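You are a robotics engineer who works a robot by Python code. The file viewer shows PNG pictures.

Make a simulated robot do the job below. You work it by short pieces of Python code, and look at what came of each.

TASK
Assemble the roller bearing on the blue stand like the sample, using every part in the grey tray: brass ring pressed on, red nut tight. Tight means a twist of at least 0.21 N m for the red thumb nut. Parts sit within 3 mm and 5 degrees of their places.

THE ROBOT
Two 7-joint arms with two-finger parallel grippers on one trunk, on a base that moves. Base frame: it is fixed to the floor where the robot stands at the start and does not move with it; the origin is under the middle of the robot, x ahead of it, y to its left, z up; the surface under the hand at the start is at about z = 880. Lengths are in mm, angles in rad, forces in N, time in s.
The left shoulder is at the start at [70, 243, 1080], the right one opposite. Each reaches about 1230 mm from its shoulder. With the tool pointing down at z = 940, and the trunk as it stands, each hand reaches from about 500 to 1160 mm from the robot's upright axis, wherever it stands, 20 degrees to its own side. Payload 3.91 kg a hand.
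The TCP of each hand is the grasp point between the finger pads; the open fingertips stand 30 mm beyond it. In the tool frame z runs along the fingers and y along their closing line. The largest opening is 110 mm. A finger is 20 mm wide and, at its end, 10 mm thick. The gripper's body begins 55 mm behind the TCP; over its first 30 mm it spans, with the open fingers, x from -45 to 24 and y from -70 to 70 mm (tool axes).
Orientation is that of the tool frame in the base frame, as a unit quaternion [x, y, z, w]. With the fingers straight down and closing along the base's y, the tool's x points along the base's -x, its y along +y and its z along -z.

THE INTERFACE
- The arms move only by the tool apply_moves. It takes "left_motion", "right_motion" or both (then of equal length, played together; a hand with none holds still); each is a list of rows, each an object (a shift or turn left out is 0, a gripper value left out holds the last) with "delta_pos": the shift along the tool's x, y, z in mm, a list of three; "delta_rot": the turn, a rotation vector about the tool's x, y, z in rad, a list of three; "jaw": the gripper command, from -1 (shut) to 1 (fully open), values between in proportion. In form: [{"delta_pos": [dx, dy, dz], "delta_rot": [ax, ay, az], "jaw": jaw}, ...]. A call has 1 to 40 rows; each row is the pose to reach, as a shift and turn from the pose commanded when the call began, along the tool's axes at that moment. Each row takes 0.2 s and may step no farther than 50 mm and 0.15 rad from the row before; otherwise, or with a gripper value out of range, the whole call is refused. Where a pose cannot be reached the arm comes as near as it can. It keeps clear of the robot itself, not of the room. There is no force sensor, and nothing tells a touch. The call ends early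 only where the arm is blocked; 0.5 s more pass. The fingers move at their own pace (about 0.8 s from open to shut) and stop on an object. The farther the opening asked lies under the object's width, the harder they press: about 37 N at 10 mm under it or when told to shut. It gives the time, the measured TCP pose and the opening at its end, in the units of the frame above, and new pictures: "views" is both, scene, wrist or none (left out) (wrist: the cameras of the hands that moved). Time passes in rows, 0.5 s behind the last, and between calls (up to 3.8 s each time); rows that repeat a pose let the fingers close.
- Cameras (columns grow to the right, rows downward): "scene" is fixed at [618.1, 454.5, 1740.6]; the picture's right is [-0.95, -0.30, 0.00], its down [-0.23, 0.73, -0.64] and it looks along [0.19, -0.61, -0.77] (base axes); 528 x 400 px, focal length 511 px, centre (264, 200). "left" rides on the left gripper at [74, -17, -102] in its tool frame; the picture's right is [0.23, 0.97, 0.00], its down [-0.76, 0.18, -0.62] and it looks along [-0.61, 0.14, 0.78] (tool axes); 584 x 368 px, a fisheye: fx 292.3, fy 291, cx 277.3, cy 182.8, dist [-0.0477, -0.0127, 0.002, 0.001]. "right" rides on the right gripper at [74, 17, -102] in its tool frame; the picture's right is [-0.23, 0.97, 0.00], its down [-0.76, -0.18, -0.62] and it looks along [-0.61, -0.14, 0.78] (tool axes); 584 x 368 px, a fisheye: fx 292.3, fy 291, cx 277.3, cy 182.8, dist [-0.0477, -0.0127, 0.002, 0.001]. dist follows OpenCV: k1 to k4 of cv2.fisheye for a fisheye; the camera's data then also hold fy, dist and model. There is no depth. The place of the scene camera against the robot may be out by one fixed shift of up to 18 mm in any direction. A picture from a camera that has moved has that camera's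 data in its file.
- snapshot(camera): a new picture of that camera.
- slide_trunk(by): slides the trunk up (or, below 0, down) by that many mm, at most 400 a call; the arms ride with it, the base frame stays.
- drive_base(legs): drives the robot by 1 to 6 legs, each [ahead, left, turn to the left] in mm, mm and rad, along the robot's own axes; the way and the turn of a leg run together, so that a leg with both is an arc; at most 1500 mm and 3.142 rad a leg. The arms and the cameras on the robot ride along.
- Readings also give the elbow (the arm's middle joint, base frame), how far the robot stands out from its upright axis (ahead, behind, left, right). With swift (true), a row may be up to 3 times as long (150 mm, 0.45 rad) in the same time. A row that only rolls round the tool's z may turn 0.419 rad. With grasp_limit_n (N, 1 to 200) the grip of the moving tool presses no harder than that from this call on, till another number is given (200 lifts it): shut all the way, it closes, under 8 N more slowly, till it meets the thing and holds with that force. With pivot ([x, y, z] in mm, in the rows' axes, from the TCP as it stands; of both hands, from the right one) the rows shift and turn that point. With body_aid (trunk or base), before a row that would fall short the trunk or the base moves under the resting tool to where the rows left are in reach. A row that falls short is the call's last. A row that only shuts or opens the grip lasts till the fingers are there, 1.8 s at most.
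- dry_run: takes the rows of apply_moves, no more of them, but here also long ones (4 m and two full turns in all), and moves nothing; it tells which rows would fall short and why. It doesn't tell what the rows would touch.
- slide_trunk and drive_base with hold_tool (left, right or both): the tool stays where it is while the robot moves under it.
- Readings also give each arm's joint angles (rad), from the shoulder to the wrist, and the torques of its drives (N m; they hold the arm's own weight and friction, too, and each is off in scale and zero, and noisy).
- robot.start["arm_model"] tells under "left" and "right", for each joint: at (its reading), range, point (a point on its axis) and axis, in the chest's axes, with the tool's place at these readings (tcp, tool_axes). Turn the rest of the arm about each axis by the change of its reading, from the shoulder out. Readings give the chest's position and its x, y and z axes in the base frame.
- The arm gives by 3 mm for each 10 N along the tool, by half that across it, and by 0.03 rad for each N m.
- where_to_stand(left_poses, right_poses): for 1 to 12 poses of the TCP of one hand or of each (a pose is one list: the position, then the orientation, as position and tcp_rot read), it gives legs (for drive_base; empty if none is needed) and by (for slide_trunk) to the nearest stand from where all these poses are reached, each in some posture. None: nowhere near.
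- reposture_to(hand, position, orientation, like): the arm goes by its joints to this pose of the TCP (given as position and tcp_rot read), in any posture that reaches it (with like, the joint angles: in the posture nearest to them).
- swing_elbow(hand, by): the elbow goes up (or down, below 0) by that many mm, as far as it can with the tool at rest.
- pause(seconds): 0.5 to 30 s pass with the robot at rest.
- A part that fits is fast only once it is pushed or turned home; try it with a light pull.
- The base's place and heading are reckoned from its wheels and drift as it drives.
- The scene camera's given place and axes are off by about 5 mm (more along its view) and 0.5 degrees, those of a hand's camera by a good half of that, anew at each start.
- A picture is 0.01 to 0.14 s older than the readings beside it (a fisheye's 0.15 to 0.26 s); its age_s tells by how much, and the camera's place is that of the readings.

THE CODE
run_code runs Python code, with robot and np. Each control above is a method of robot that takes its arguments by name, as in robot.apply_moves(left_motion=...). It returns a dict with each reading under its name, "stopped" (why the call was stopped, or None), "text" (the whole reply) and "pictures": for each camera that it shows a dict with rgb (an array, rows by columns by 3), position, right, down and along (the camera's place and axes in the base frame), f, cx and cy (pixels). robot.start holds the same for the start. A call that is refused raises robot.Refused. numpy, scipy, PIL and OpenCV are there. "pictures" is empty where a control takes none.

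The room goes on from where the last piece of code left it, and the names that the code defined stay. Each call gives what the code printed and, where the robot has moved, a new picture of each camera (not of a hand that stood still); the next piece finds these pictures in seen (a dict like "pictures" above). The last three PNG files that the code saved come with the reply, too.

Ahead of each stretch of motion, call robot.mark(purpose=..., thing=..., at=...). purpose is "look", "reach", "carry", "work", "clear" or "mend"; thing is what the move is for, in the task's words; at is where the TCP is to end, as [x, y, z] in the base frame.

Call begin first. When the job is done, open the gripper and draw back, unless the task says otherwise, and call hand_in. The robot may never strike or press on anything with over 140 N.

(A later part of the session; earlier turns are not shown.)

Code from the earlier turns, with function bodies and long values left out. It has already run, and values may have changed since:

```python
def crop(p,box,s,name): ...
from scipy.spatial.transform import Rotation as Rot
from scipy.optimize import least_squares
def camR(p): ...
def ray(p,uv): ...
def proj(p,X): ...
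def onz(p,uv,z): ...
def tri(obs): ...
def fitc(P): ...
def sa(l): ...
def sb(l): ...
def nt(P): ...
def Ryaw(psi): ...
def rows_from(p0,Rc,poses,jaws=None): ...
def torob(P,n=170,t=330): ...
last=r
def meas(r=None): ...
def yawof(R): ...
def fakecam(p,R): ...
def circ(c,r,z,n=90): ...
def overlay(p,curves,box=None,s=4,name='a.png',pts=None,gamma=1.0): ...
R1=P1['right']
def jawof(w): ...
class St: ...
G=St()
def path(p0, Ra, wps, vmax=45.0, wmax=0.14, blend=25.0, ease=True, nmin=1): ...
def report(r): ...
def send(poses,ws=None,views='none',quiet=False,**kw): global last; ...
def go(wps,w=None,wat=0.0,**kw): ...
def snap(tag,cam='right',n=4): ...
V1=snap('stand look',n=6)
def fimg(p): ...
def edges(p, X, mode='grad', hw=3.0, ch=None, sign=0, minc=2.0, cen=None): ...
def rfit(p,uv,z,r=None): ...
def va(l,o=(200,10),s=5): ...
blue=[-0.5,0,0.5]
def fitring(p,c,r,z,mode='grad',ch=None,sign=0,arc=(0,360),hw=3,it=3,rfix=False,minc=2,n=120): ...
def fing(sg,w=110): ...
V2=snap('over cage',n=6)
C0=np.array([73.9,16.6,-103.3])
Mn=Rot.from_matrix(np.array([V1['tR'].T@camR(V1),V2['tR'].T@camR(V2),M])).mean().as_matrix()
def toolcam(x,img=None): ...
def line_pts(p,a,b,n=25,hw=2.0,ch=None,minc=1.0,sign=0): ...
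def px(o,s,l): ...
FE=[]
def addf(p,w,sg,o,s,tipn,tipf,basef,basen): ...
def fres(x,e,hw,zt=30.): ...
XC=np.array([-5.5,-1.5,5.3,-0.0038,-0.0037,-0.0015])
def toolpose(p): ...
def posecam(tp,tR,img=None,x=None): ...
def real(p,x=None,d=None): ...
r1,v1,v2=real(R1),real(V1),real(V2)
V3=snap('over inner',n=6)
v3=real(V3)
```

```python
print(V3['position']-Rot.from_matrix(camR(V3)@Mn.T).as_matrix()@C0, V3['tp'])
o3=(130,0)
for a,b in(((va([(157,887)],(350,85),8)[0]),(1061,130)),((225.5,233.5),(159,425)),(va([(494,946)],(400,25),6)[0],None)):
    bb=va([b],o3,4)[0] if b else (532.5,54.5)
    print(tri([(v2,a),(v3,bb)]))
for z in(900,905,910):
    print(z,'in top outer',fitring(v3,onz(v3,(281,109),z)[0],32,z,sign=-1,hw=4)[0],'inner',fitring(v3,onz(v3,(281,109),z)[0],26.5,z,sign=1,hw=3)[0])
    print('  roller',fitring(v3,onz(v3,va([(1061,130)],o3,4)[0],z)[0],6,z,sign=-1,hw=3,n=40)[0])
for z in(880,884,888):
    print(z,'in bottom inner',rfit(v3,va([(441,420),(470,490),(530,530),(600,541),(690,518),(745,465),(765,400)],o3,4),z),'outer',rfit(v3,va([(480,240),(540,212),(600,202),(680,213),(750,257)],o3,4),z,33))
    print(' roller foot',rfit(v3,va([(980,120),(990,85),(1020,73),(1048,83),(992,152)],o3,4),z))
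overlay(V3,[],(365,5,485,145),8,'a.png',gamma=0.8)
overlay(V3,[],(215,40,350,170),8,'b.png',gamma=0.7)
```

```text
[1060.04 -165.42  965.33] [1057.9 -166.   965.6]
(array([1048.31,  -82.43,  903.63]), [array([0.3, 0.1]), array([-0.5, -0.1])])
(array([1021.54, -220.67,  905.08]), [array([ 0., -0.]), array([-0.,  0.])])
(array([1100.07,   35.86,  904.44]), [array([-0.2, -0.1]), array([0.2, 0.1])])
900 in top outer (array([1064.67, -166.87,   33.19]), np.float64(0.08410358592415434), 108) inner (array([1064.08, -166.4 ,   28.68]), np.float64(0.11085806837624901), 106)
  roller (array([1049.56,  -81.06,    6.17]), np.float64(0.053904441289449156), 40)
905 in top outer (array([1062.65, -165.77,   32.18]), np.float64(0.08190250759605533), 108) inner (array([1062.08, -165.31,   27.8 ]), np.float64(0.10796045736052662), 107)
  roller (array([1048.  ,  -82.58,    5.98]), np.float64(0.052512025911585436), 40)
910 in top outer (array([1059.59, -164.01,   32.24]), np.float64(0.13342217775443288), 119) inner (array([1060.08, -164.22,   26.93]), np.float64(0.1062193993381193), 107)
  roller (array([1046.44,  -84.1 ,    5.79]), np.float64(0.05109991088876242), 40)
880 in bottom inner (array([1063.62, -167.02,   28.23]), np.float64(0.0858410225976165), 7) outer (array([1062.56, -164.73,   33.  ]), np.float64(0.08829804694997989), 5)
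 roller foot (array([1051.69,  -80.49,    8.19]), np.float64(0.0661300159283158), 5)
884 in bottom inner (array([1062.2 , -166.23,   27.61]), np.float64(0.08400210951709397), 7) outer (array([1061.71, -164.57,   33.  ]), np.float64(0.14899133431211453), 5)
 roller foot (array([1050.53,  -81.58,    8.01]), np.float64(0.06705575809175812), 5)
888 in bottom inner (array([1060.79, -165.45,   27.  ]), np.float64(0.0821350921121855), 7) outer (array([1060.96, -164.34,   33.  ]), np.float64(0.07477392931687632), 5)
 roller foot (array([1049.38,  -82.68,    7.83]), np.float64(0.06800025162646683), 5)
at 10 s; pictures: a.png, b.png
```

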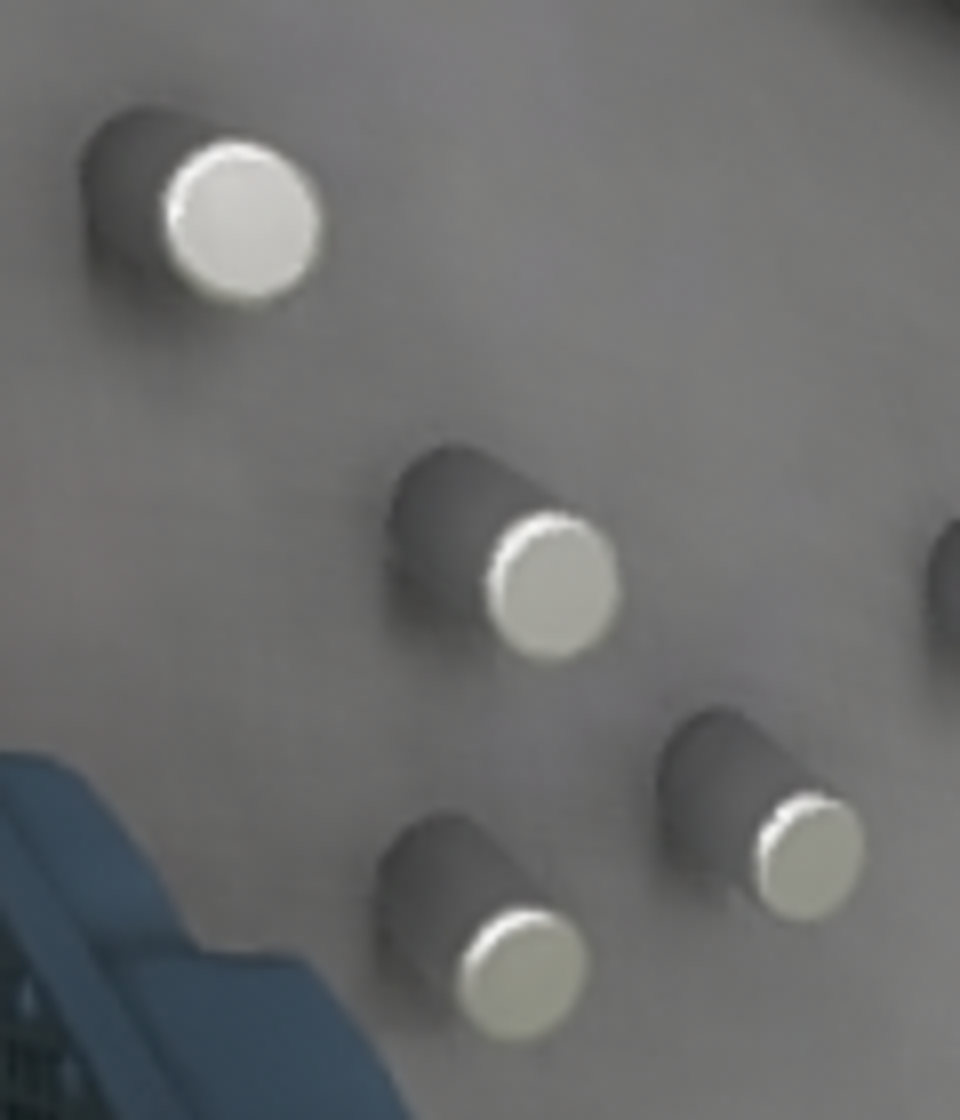

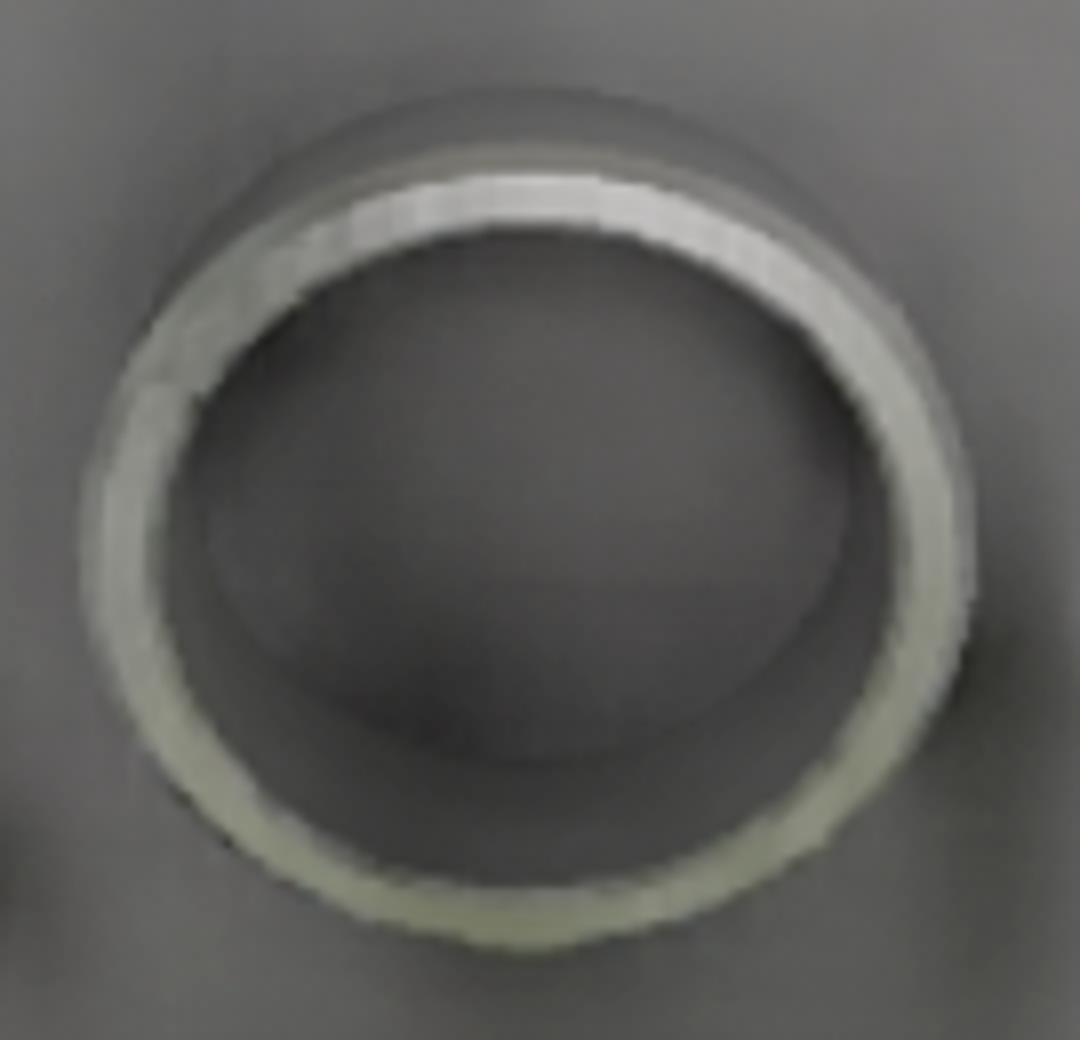

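```python
def campose(p):
    Rc_=Rot.from_matrix(camR(p)@Mn.T).as_matrix(); return p['position']-Rc_@C0,Rc_
def grip(w,limit=None,**kw):
    if limit is not None: kw['grasp_limit_n']=limit
    return send([(G.p,G.R)],[w],**kw)
Bo=np.array([-2.,-0.5,-2.5])
go([(np.array([1062.3,-165.6,922])-Bo,-0.311)],vmax=22)
V4=snap('at inner',n=3); v4=real(V4); print(campose(V4)[0])
for z in(904,906,908):
    print(z,'in top inner',fitring(v4,(1062.3,-165.6),27.5,z,sign=1,hw=3)[0],fitring(v3,(1062.3,-165.6),27.5,z,sign=1,hw=3)[0])
overlay(v4,[circ((1062.3,-165.6),27.5,906),circ((1062.3,-165.6),34,884)],(170,60,400,240),5,'a.png',gamma=0.7)
```

```text
t 10.7 stopped None pos [1063.1 -165.6  924.1] err [-1.2 -0.5 -0.4] yaw -0.307 rot err mrad [0.3 2.  3.7] w 77.9
   q [1.66, 0.602, -1.63, 1.466, -1.503, 1.562, -2.285] tau [57.15, -3.03, 14.25, -1.92, 0.12, 0.23, 0.2] chest z 1080.5
[1063.38 -164.49  924.06]
904 in top inner (array([1062.75, -164.1 ,   28.01]), np.float64(0.0740300507225129), 117) (array([1062.48, -165.53,   27.98]), np.float64(0.1100052213977385), 107)
906 in top inner (array([1061.74, -163.53,   27.53]), np.float64(0.07430613135047714), 116) (array([1061.68, -165.09,   27.63]), np.float64(0.10877483288216538), 107)
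908 in top inner (array([1061.65, -163.74,   27.72]), np.float64(0.1434506023607547), 72) (array([1060.88, -164.66,   27.28]), np.float64(0.10748829386771419), 107)
at 11 s; pictures: scene, right, a.png
```

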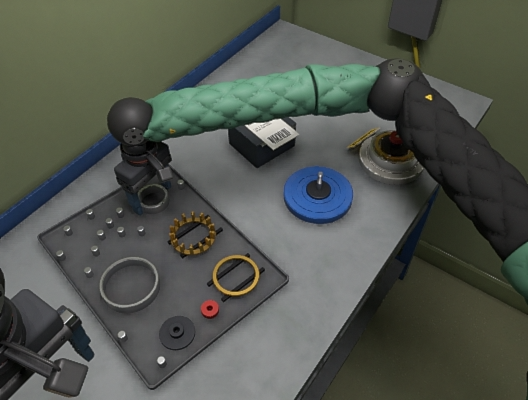

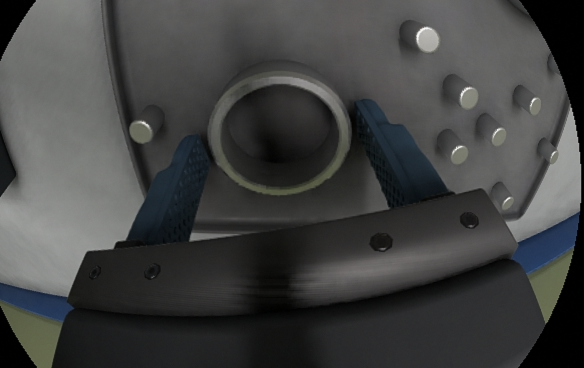

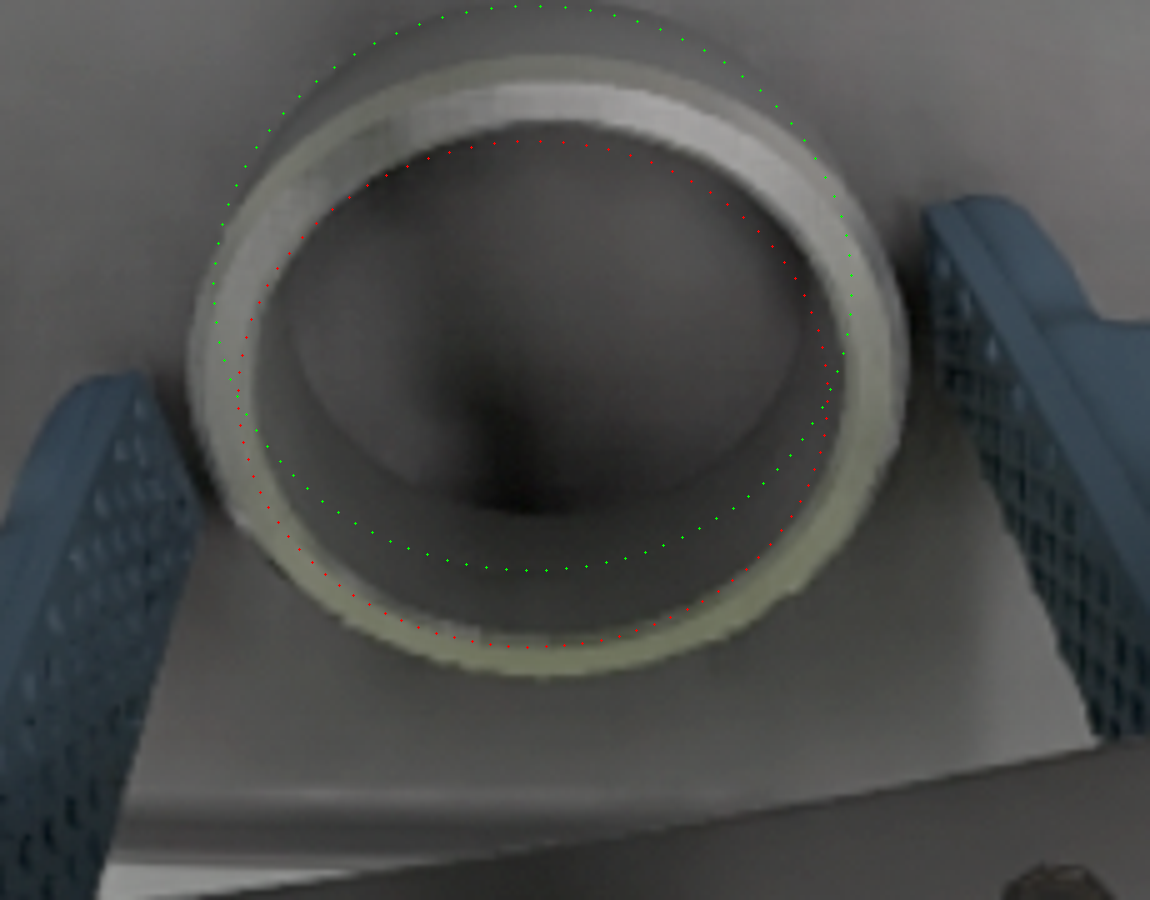

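```python
grip(0)
V5=snap('inner gripped',n=3)
SC=np.array([726.5,-284.4])
robot.mark(purpose='carry',thing='inner ring',at=[726.5,-284.4,946])
p=G.p.copy()
go([(p+[0,0,45],-0.311),(np.array([*(SC+[60,22]),1022]),-0.311),(np.array([*(SC+[1.5,0]),1022]),-0.311),(np.array([*(SC+[1.5,0]),968]),-0.311)],blend=14)
V6=snap('inner over stand',n=6); v6=real(V6); print(campose(V6)[0])
overlay(v6,[circ(SC,46.2,906),circ(SC,59,906),circ(SC,4,961.5)],(150,0,420,240),4,'a.png',gamma=0.7)
```

```text
t 12.0 stopped None pos [1064.2 -164.6  922.7] err [-0.1  0.5 -1.8] yaw -0.307 rot err mrad [-1.7  2.3  3.7] w 66.4
   q [1.66, 0.599, -1.632, 1.463, -1.503, 1.566, -2.285] tau [60.27, -2.06, 14.44, -1.55, 0.17, 0.27, 0.26] chest z 1080.4
t 15.6 stopped None pos [ 727.3 -285.6  965.5] err [-0.7 -1.2 -2.5] yaw -0.307 rot err mrad [0.6 4.  3.7] w 66.4
   q [1.744, 1.253, -1.604, 2.152, -1.459, 1.649, -2.244] tau [33.83, -8.72, 14.24, -2.49, 0.27, 0.45, 0.18] chest z 1083.6
[ 728.04 -286.02  965.34]
at 16 s; pictures: scene, right, a.png
```

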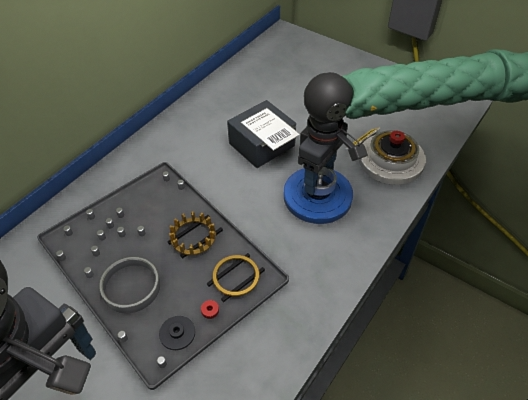

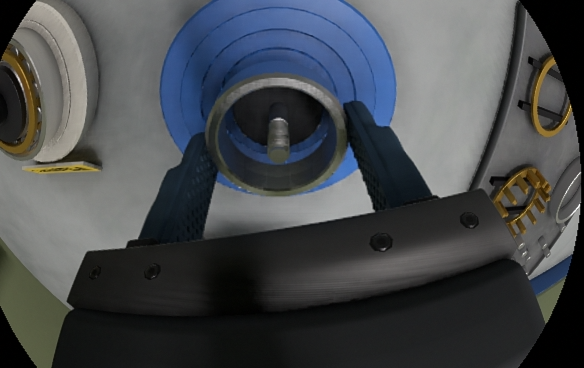

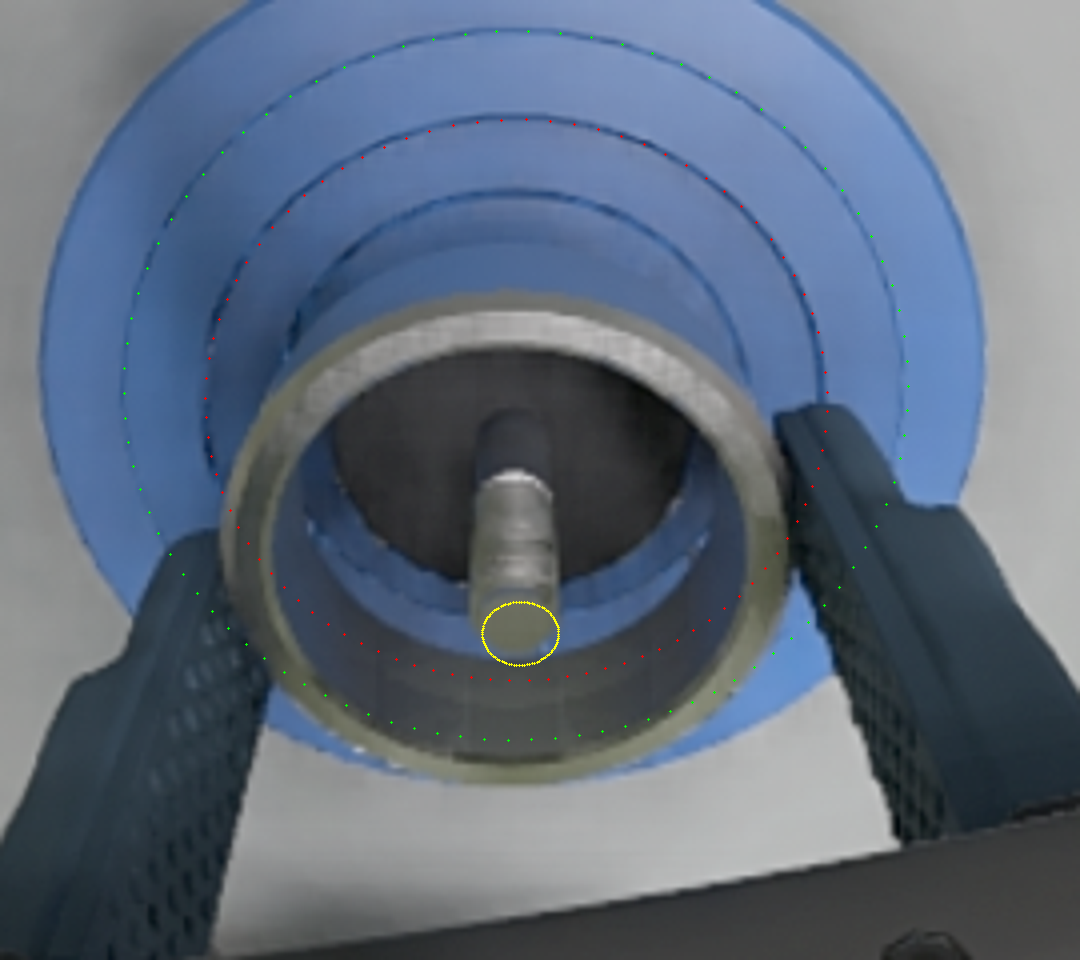

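```python
def cres(cam,uv,c,r,z):
    P=onz(cam,uv,z); d=np.hypot(P[:,0]-c[0],P[:,1]-c[1])-r
    return d*292/np.linalg.norm(P-cam['position'],axis=1)*0.85
def arcpts(c,r,z,arcs,step=3):
    return [np.c_[c[0]+r*np.cos(a),c[1]+r*np.sin(a),np.full(len(a),z)] for a in [np.radians(np.arange(a0,a1,step)) for a0,a1 in arcs]]
def getedge(cam,c,r,z,arcs,mode='grad',step=3,**kw):
    o=[edges(cam,X,mode,cen=[c[0],c[1],z],**kw)[0] for X in arcpts(c,r,z,arcs,step)]
    return np.vstack(o)
OB=[] # view, name, uv
H=-18
for P_,cam,arcs in((R1,r1,dict(c1=[(-130,90)],c2=[(-130,90)],c3=[(-120,80)],rim=[(-110,70)])),
   (V1,v1,dict(c1=[(20,300)],c2=[(0,360)],c3=[(80,290)],rim=[(-90,-5)])),
   (V6,v6,dict(c1=[(100,215)],c2=[(80,265)],c3=[(70,260)],rim=[(-35,-5),(62,85),(235,262)]))):
    for nm,rr in(('c1',35.3),('c2',46.2),('c3',59)):
        OB.append((P_,nm,getedge(cam,SC,rr,906,arcs[nm],'dark',hw=2.5,minc=1.5)))
    OB.append((P_,'rim',getedge(cam,SC,73.5,905,arcs['rim'],ch=blue,sign=-1,hw=3)))
OB.append((V1,'boss',getedge(v1,SC,26.5,912.5,[(-90,-45),(0,50)],ch=blue,sign=1,hw=3)))
OB.append((V6,'boss',getedge(v6,SC,26.5,912.5,[(-85,-35),(0,50)],ch=blue,sign=1,hw=3)))
OB.append((R1,'boss',getedge(r1,SC,26.5,912.5,[(-150,40)],ch=blue,sign=1,hw=3)))
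PT=[(V1,va([(707,718)])[0]),(R1,va([(695,73)],(60,0),4)[0]),(V6,va([(516,630)],(150,0),4)[0])]
names=['c1','c2','c3','rim','boss']; views=[R1,V1,V6]
def vi(P_,views): return [i for i,v in enumerate(views) if v is P_][0]
def bres(x):
    c=x[:2]; cams=[real(v,XC+x[31:37],x[13+6*i:19+6*i]) for i,v in enumerate(views)]
    o=[cres(cams[vi(P_,views)],uv,c,x[2+2*names.index(nm)],x[3+2*names.index(nm)])/0.6 for P_,nm,uv in OB]
    o+=[(proj(cams[vi(P_,views)],[c[0],c[1],x[12]])[0]-uv)/0.3 for P_,uv in PT]
    o+=[x[13:31]/np.tile([.6,.6,.6,.0015,.0015,.0015],3),x[31:37]/[.4,.4,.6,.002,.003,.002]]
    return np.concatenate(o)
f=least_squares(bres,np.r_[SC,35.3,906,46.2,906,59,906,73.5,905,26.5,912.5,961.5,np.zeros(24)],loss='soft_l1',x_scale=np.r_[np.ones(13),np.tile([1,1,1,.003,.003,.003],4)])
print(f.x[:2],dict(zip(names,f.x[2:12].reshape(5,2))),f.x[12]); print(f.x[13:].reshape(4,6)*[1,1,1,1e3,1e3,1e3]); print(np.median(abs(f.fun)),f.fun[-30:-24],[len(o[2]) for o in OB])
print(np.sqrt(np.diag(np.linalg.inv(f.jac.T@f.jac)))[:13])
v6b=real(V6,XC+f.x[31:37],f.x[25:31])
zt=v6b['tp'][2]-18.3
for z in(zt-1,zt,zt+1): print(z,fitring(v6b,SC,27.8,z,sign=1,hw=4,arc=(90,230))[0],fitring(v6b,SC,33.8,z-1.5,sign=-1,ch=[.5,.5,-1],hw=4,arc=(0,360))[0])
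print(v6b['tp'])
overlay(v6b,[circ(f.x[:2],f.x[10],f.x[11])],(200,50,360,200),7,'a.png',gamma=0.7,pts=np.vstack([o[2] for o in OB if o[0] is V6]))
overlay(V1,[],(230,15,420,195),6,'b.png',pts=np.vstack([o[2] for o in OB if o[0] is V1]))
```

```text
[ 726.65 -284.77] {'c1': array([ 35.33, 904.28]), 'c2': array([ 46.49, 904.25]), 'c3': array([ 59.25, 904.79]), 'rim': array([ 74.33, 901.71]), 'boss': array([ 26.5 , 910.16])} 960.912376156874
[[ 0.07 -0.09  0.05  0.02 -0.19  0.04]
 [-0.26 -0.13 -0.97 -0.36  0.27 -0.02]
 [ 0.18  0.23  0.72  0.36 -0.1  -0.  ]
 [-0.02 -0.01 -0.    0.01 -0.44 -0.02]]
0.16434586897451647 [ 0.35  2.27 -0.96 -0.06 -0.82 -1.09] [73, 71, 63, 60, 94, 120, 66, 29, 39, 62, 64, 22, 32, 29, 64]
[0.81 0.71 0.18 1.71 0.24 1.7  0.3  1.71 0.38 1.72 0.21 1.71 1.53]
946.8321196246611 (array([ 726.98, -285.65,   27.8 ]), np.float64(0.08122233206078633), 119) (array([ 727.54, -286.02,   34.32]), np.float64(0.10507407656966095), 108)
947.8321196246611 (array([ 726.48, -285.35,   27.57]), np.float64(0.08085060606634542), 119) (array([ 727.03, -285.72,   34.03]), np.float64(0.1040727139514317), 108)
948.8321196246611 (array([ 725.97, -285.05,   27.33]), np.float64(0.08049647585360731), 119) (array([ 726.53, -285.42,   33.74]), np.float64(0.10307847049862673), 108)
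[ 727.84 -285.58  966.13]
at 16 s; pictures: a.png, b.png
```

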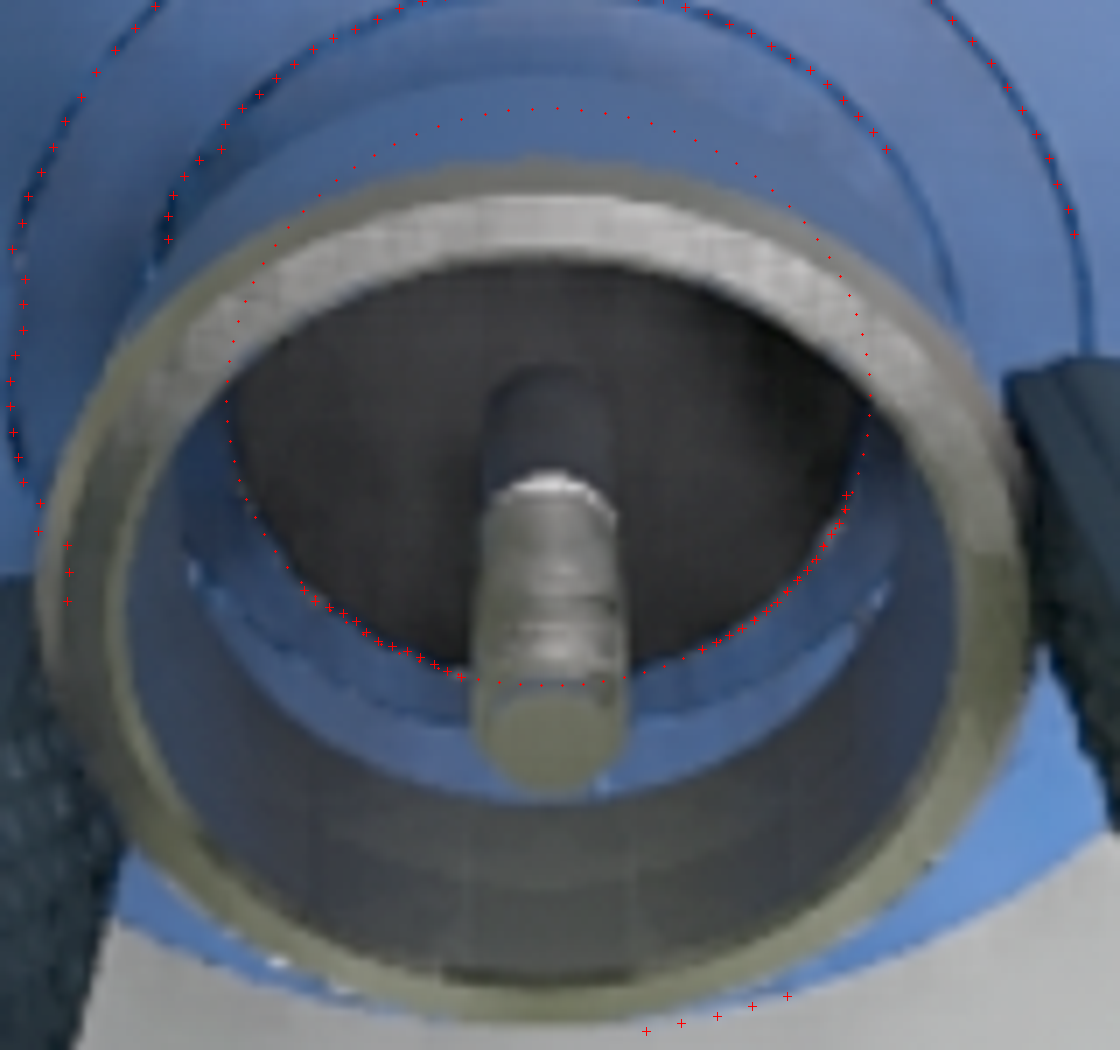

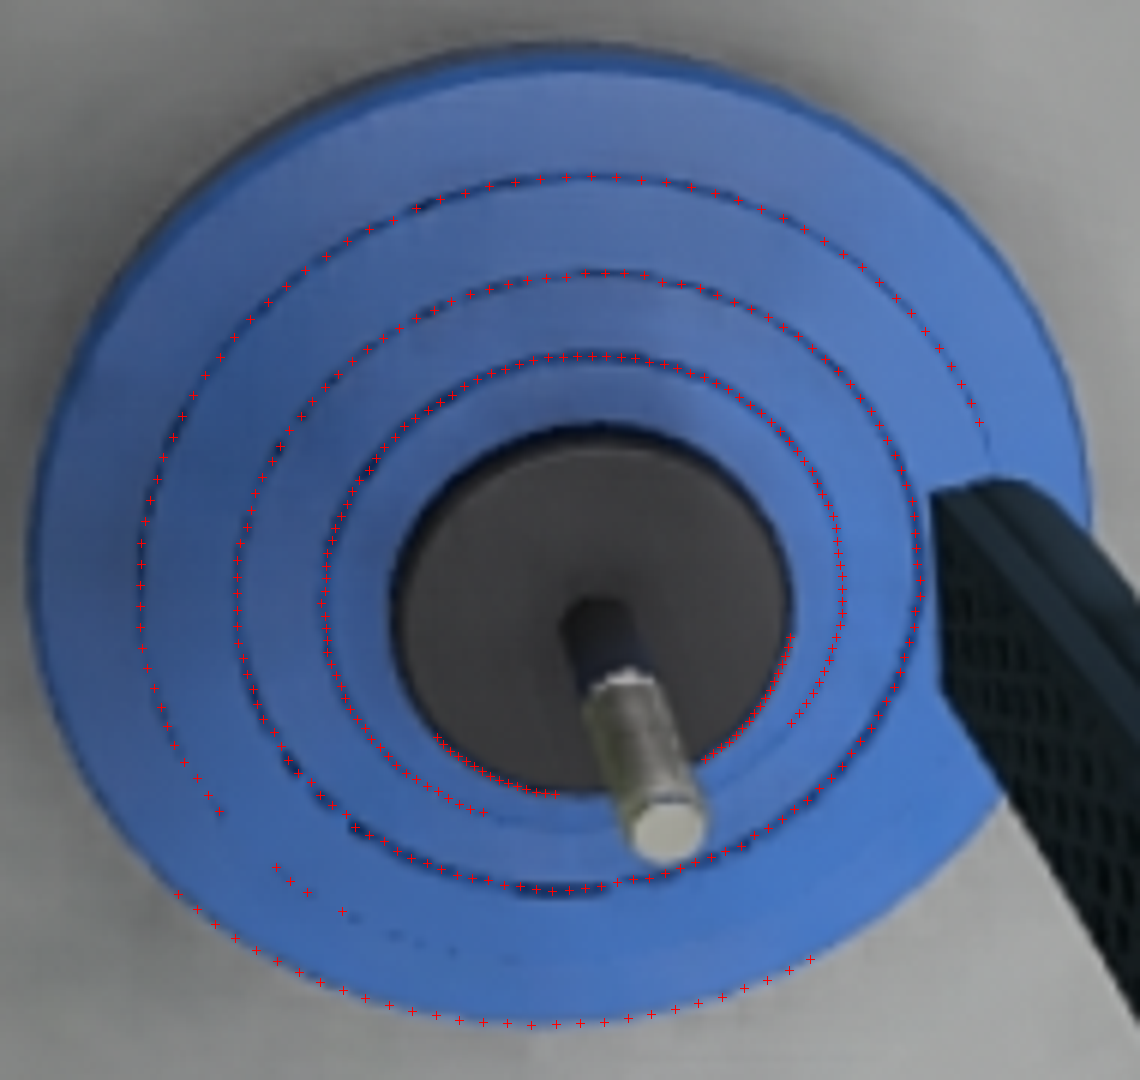

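```python
SC=f.x[:2].copy(); STD=dict(zip(names,f.x[2:12].reshape(5,2))); ZSTUD=f.x[12]
def standfix(P_,arcs,stud=None,extra=None,verbose=True,hw=3):
    # camera pose against the stand; returns corrected camera
    d=np.zeros(6)
    for it in range(2):
        cam=real(P_,None,d); ob=[]
        for nm,ar in arcs.items():
            rr,zz=STD[nm]
            if nm in('rim','boss'): uv=getedge(cam,SC,rr,zz,ar,ch=blue,sign=-1 if nm=='rim' else 1,hw=hw if it==0 else 1.5)
            else: uv=getedge(cam,SC,rr,zz,ar,'dark',hw=hw if it==0 else 1.5,minc=1.5)
            if len(uv): ob.append((uv,SC,rr,zz))
        def res(d):
            c=real(P_,None,d); o=[cres(c,*b)/0.6 for b in ob]
            if stud is not None: o.append((proj(c,[*SC,ZSTUD])[0]-stud)/0.4)
            return np.concatenate(o+[d/[.8,.8,.8,.002,.002,.002]])
        g=least_squares(res,d,loss='soft_l1',x_scale=[1,1,1,.003,.003,.003]); d=g.x
    if verbose: print('  standfix',d*[1,1,1,1e3,1e3,1e3],'n',[len(b[0]) for b in ob],'med',round(float(np.median(abs(g.fun)))*0.6,2))
    return real(P_,None,d)
p=G.p+[-0.2,0.75,0]
go([(p+[0,0,-6],-0.311),(p+[0,0,-22],-0.311)],vmax=7,blend=0)
V7=snap('inner down',n=6); v7=standfix(V7,dict(c2=[(90,250)],c3=[(80,250)]),hw=4); print(v7['tp'])
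zt=v7['tp'][2]-18.8
for z in(zt-1,zt,zt+1): print(z,fitring(v7,SC,27.8,z,sign=1,hw=4,arc=(90,230))[0],fitring(v7,SC,33.8,z-1.5,sign=-1,ch=[.5,.5,-1],hw=4,arc=(0,360))[0])
overlay(v7,[circ(SC,34,905),circ(SC,46.5,904.3)],(170,20,400,230),5,'a.png',gamma=0.7)
```

```text
t 16.8 stopped None pos [ 727.1 -284.9  948.2] err [-0.7  -1.25  2.2 ] yaw -0.307 rot err mrad [-12.2  -0.1   3.7] w 66.4
   q [1.717, 1.253, -1.613, 2.159, -1.494, 1.63, -2.238] tau [29.2, -8.85, 11.2, -1.24, 0.99, -0.44, 0.16] chest z 1083.7
  standfix [ 0.06  1.33  0.46  1.08 -0.02 -0.  ] n [53, 57] med 0.13
[ 727.91 -283.62  948.94]
929.1380077375012 (array([ 726.52, -283.62,   27.48]), np.float64(0.1015097676108212), 120) (array([ 727.97, -284.54,   34.65]), np.float64(0.09561290678563239), 107)
930.1380077375012 (array([ 726.02, -283.31,   27.24]), np.float64(0.10057172290530403), 120) (array([ 727.46, -284.22,   34.36]), np.float64(0.09471087978413806), 107)
931.1380077375012 (array([ 725.51, -283.  ,   27.01]), np.float64(0.09960300514871712), 120) (array([ 726.95, -283.91,   34.07]), np.float64(0.09384155335160926), 107)
at 17 s; pictures: scene, right, a.png
```

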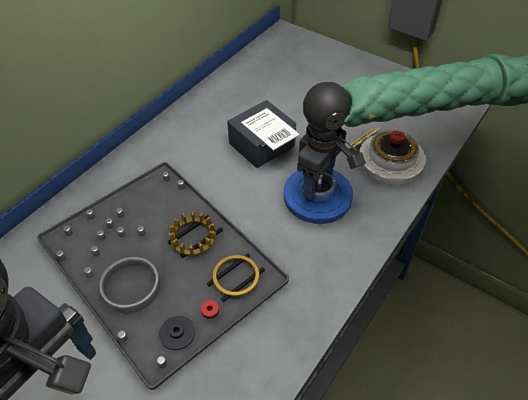

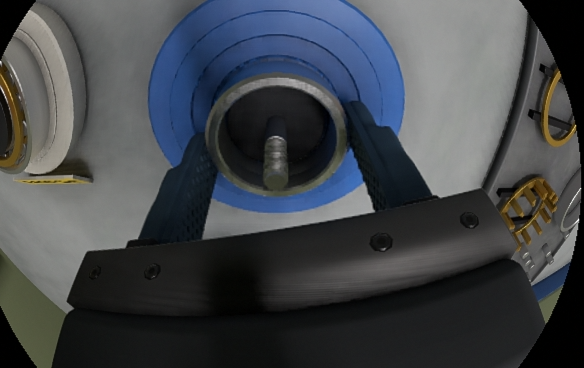

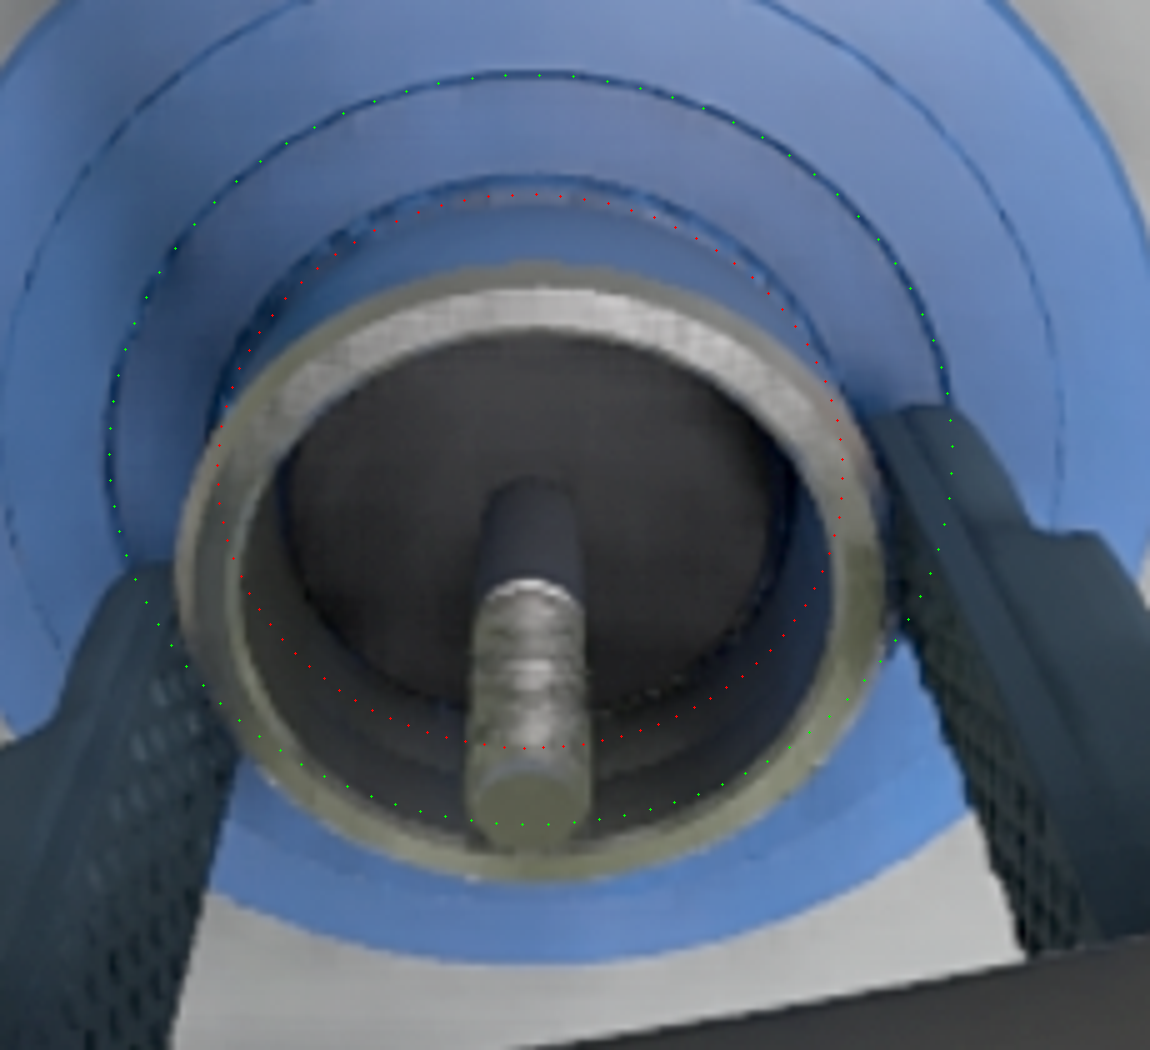

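```python
p=G.p+[0.1,-1.1,0]
go([(p,-0.311)],nmin=2)
V8=snap('inner down2',n=6); v8=standfix(V8,dict(c2=[(90,250)],c3=[(80,250)]),hw=4); print(v8['tp'],campose(V8)[0])
zt=v8['tp'][2]-18.8
for z in(zt-1,zt,zt+1): print(z,fitring(v8,SC,27.8,z,sign=1,hw=4,arc=(90,230))[0],fitring(v8,SC,33.8,z-1.5,sign=-1,ch=[.5,.5,-1],hw=4,arc=(0,360))[0])
overlay(v8,[circ(SC,34,905),circ(SC,46.5,904.3)],(170,20,400,230),5,'a.png',gamma=0.7)
```

```text
t 17.4 stopped None pos [ 728.3 -285.8  943.5] err [ 0.4  -1.05 -2.5 ] yaw -0.307 rot err mrad [-5.9  0.9  3.7] w 66.4
   q [1.714, 1.255, -1.613, 2.159, -1.491, 1.625, -2.243] tau [32.08, -6.42, 12.94, 0.28, 0.91, -0.01, 0.15] chest z 1083.3
  standfix [-0.72  0.48  4.14 -0.46  0.28 -0.  ] n [54, 57] med 0.12
[ 728.32 -284.63  948.03] [ 729.74 -284.26  944.19]
928.2323564661352 (array([ 726.81, -284.51,   27.39]), np.float64(0.1251838403655796), 120) (array([ 728.33, -285.4 ,   34.64]), np.float64(0.06696460244517155), 106)
929.2323564661352 (array([ 726.31, -284.21,   27.16]), np.float64(0.1242463232256128), 120) (array([ 727.82, -285.09,   34.35]), np.float64(0.06627573222894156), 106)
930.2323564661352 (array([ 725.81, -283.91,   26.93]), np.float64(0.12331401713032264), 120) (array([ 727.31, -284.79,   34.06]), np.float64(0.06558737406549042), 106)
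at 17 s; pictures: scene, right, a.png
```

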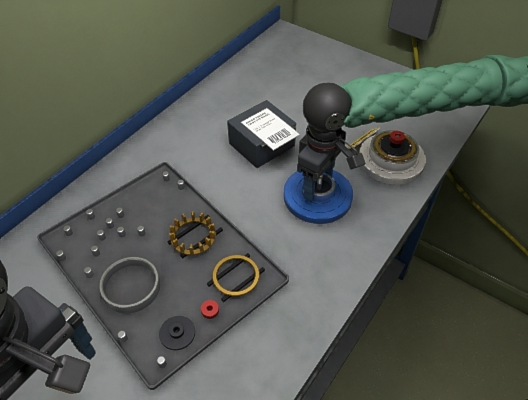

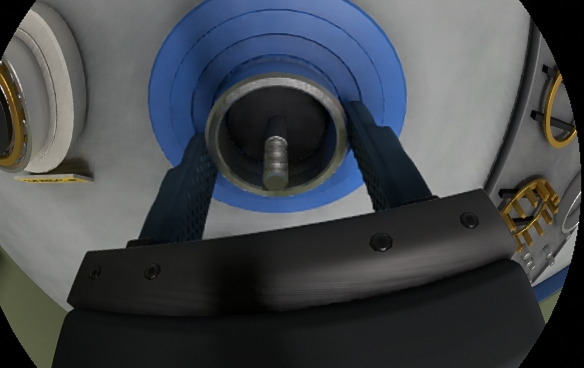

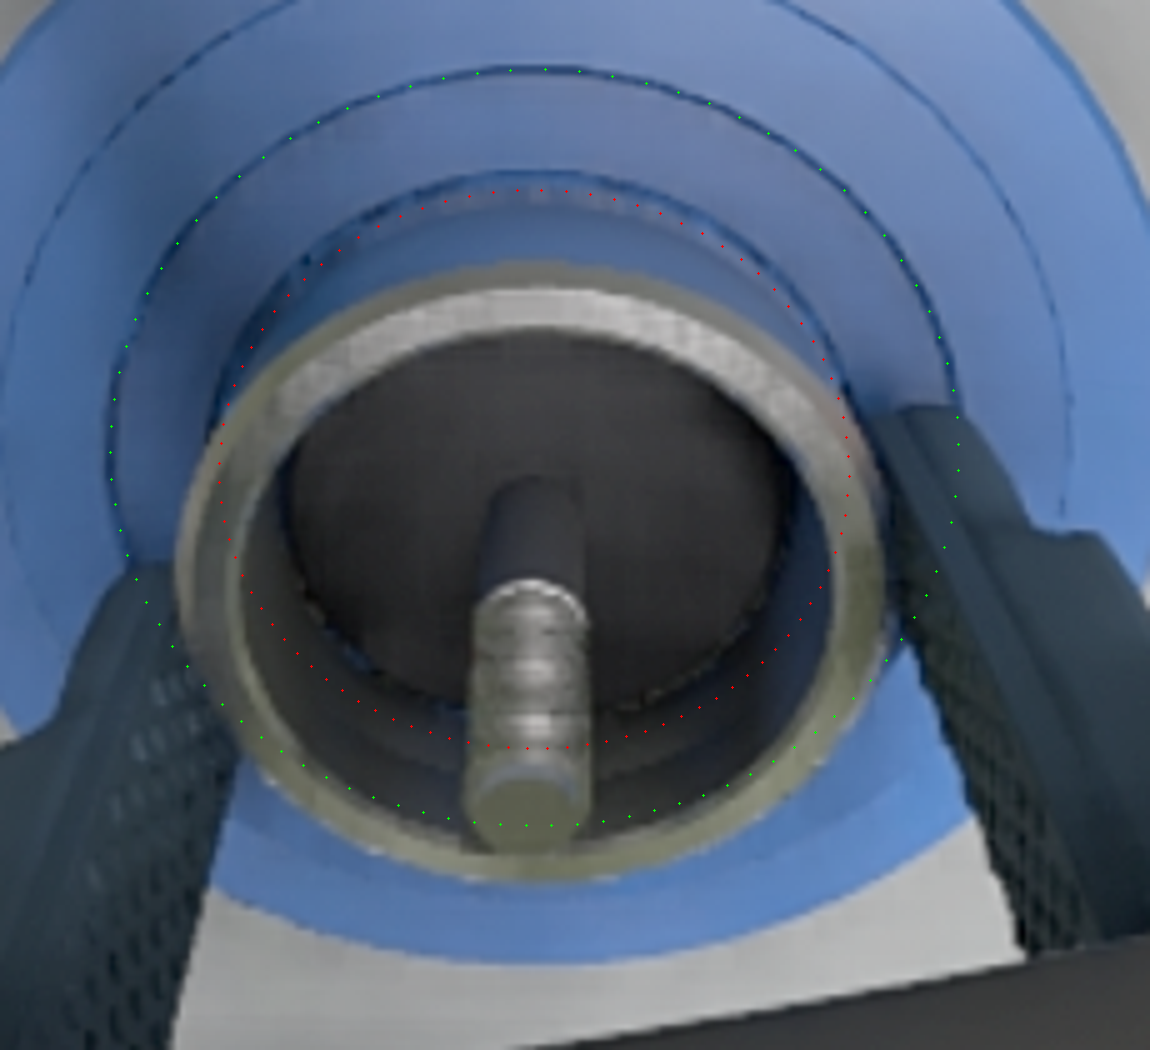

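```python
print(seen['right']['position'],seen['right']['age_s'],V8['position'],V8['age_s'],np.abs(seen['right']['rgb']-V8['f32']).mean())
V9=snap('inner down3',n=6); print(V9['position'],V9['age_s'],np.abs(V9['f32']-V8['f32']).mean(),np.abs(V7['f32']-V8['f32']).mean())
v9=standfix(V9,dict(c2=[(90,250)],c3=[(80,250)]),hw=5); print(v9['tp'],campose(V9)[0])
print(last['text'])
```

```text
[ 664.5 -245.8 1047.5] 0.223 [ 664.5 -245.8 1047.5] 0.223 0.6637968
[ 664.5 -245.8 1047.5] 0.223 2.5390558 3.3197324
  standfix [-0.73  0.48  4.15 -0.48  0.27 -0.  ] n [54, 57] med 0.12
[ 728.31 -284.63  948.04] [ 729.74 -284.26  944.19]
time: 17.4
left_position: [893.8, 330.6, 1231.2]
left_tcp_rot: [0.155, 0.988, 0.002, -0.001]
left_width: 110.0
left_joint angles: [1.887, 0.962, -1.223, 2.032, -1.108, 2.007, -1.934]
left_joint torques: [25.56, -6.57, 10.5, -5.15, -0.17, 0.18, -0.14]
left_elbow: [829.3, 779.6, 1200.6]
right_position: [728.3, -285.8, 943.5]
right_tcp_rot: [0.153, 0.988, -0.003, 0.0]
right_width: 66.4
right_joint angles: [1.714, 1.255, -1.613, 2.159, -1.491, 1.625, -2.243]
right_joint torques: [32.08, -6.42, 12.94, 0.28, 0.91, -0.01, 0.15]
right_elbow: [287.1, -527.9, 1110.2]
right joints allow a turn about the tool's z of: [5.236, -0.698]
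trunk travel left (down, up): [-525.0, 415.0]
robot x, y, heading: [256.0, 262.3, -0.31]
stands out: [675.0, 270.0, 755.0, 830.0]
chest position: [263.8, 260.6, 1083.3]
chest axes: [[0.9519, -0.3062, -0.0081], [0.3062, 0.952, 0.0011], [0.0073, -0.0035, 1.0]]
at 17 s; pictures: none, as the robot has not moved
```

```python
robot.mark(purpose='clear',thing='inner ring',at=[727,-285,975])
grip(84)
go([(G.p+[0,0,30],-0.311)],vmax=20)
V10=snap('inner placed',n=6); v10=standfix(V10,dict(c2=[(90,250),(-70,30)],c3=[(80,250)]),hw=4); print(v10['tp'],campose(V10)[0])
for z in(925,927,929,931): print(z,fitring(v10,SC,27.6,z,sign=1,hw=4,arc=(90,230))[0],fitring(v10,SC,33.8,z-1.5,sign=-1,ch=[.5,.5,-1],hw=4,arc=(0,360))[0])
overlay(v10,[circ(SC,34,905),circ(SC,46.5,904.3),circ(SC,4,ZSTUD)],(180,0,400,190),6,'a.png',gamma=0.7)
```

```text
t 19.0 stopped None pos [ 727.1 -286.   944.2] err [-0.8  -1.25 -1.8 ] yaw -0.307 rot err mrad [-3.6  2.6  3.7] w 84.3
   q [1.714, 1.257, -1.613, 2.157, -1.489, 1.625, -2.243] tau [33.04, -6.18, 11.94, -1.29, 0.41, 0.23, 0.05] chest z 1083.5
t 20.7 stopped None pos [ 727.3 -285.1  973.4] err [-0.6  -0.35 -2.6 ] yaw -0.307 rot err mrad [-3.6  2.6  3.7] w 84.3
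   q [1.738, 1.251, -1.58, 2.15, -1.45, 1.669, -2.241] tau [33.37, -5.59, 12.89, -2.8, 0.33, 0.33, 0.29] chest z 1083.5
  standfix [ 0.12  1.29 -0.06  1.22  1.41 -0.  ] n [69, 56] med 0.14
[ 727.91 -283.85  974.43] [ 728.33 -285.14  975.58]
925 (array([ 726.45, -284.68,   27.18]), np.float64(0.11934441311225541), 118) (array([ 727.65, -285.24,   34.06]), np.float64(0.09433870210580153), 117)
927 (array([ 725.66, -284.19,   26.82]), np.float64(0.11926586755518187), 118) (array([ 726.85, -284.75,   33.6 ]), np.float64(0.09330553998120905), 117)
929 (array([ 724.86, -283.7 ,   26.45]), np.float64(0.11852438159875867), 118) (array([ 726.04, -284.26,   33.15]), np.float64(0.09251879203829816), 117)
931 (array([ 724.07, -283.21,   26.08]), np.float64(0.1169998865913815), 118) (array([ 725.24, -283.77,   32.69]), np.float64(0.09173126143515731), 117)
at 21 s; pictures: scene, right, a.png
```

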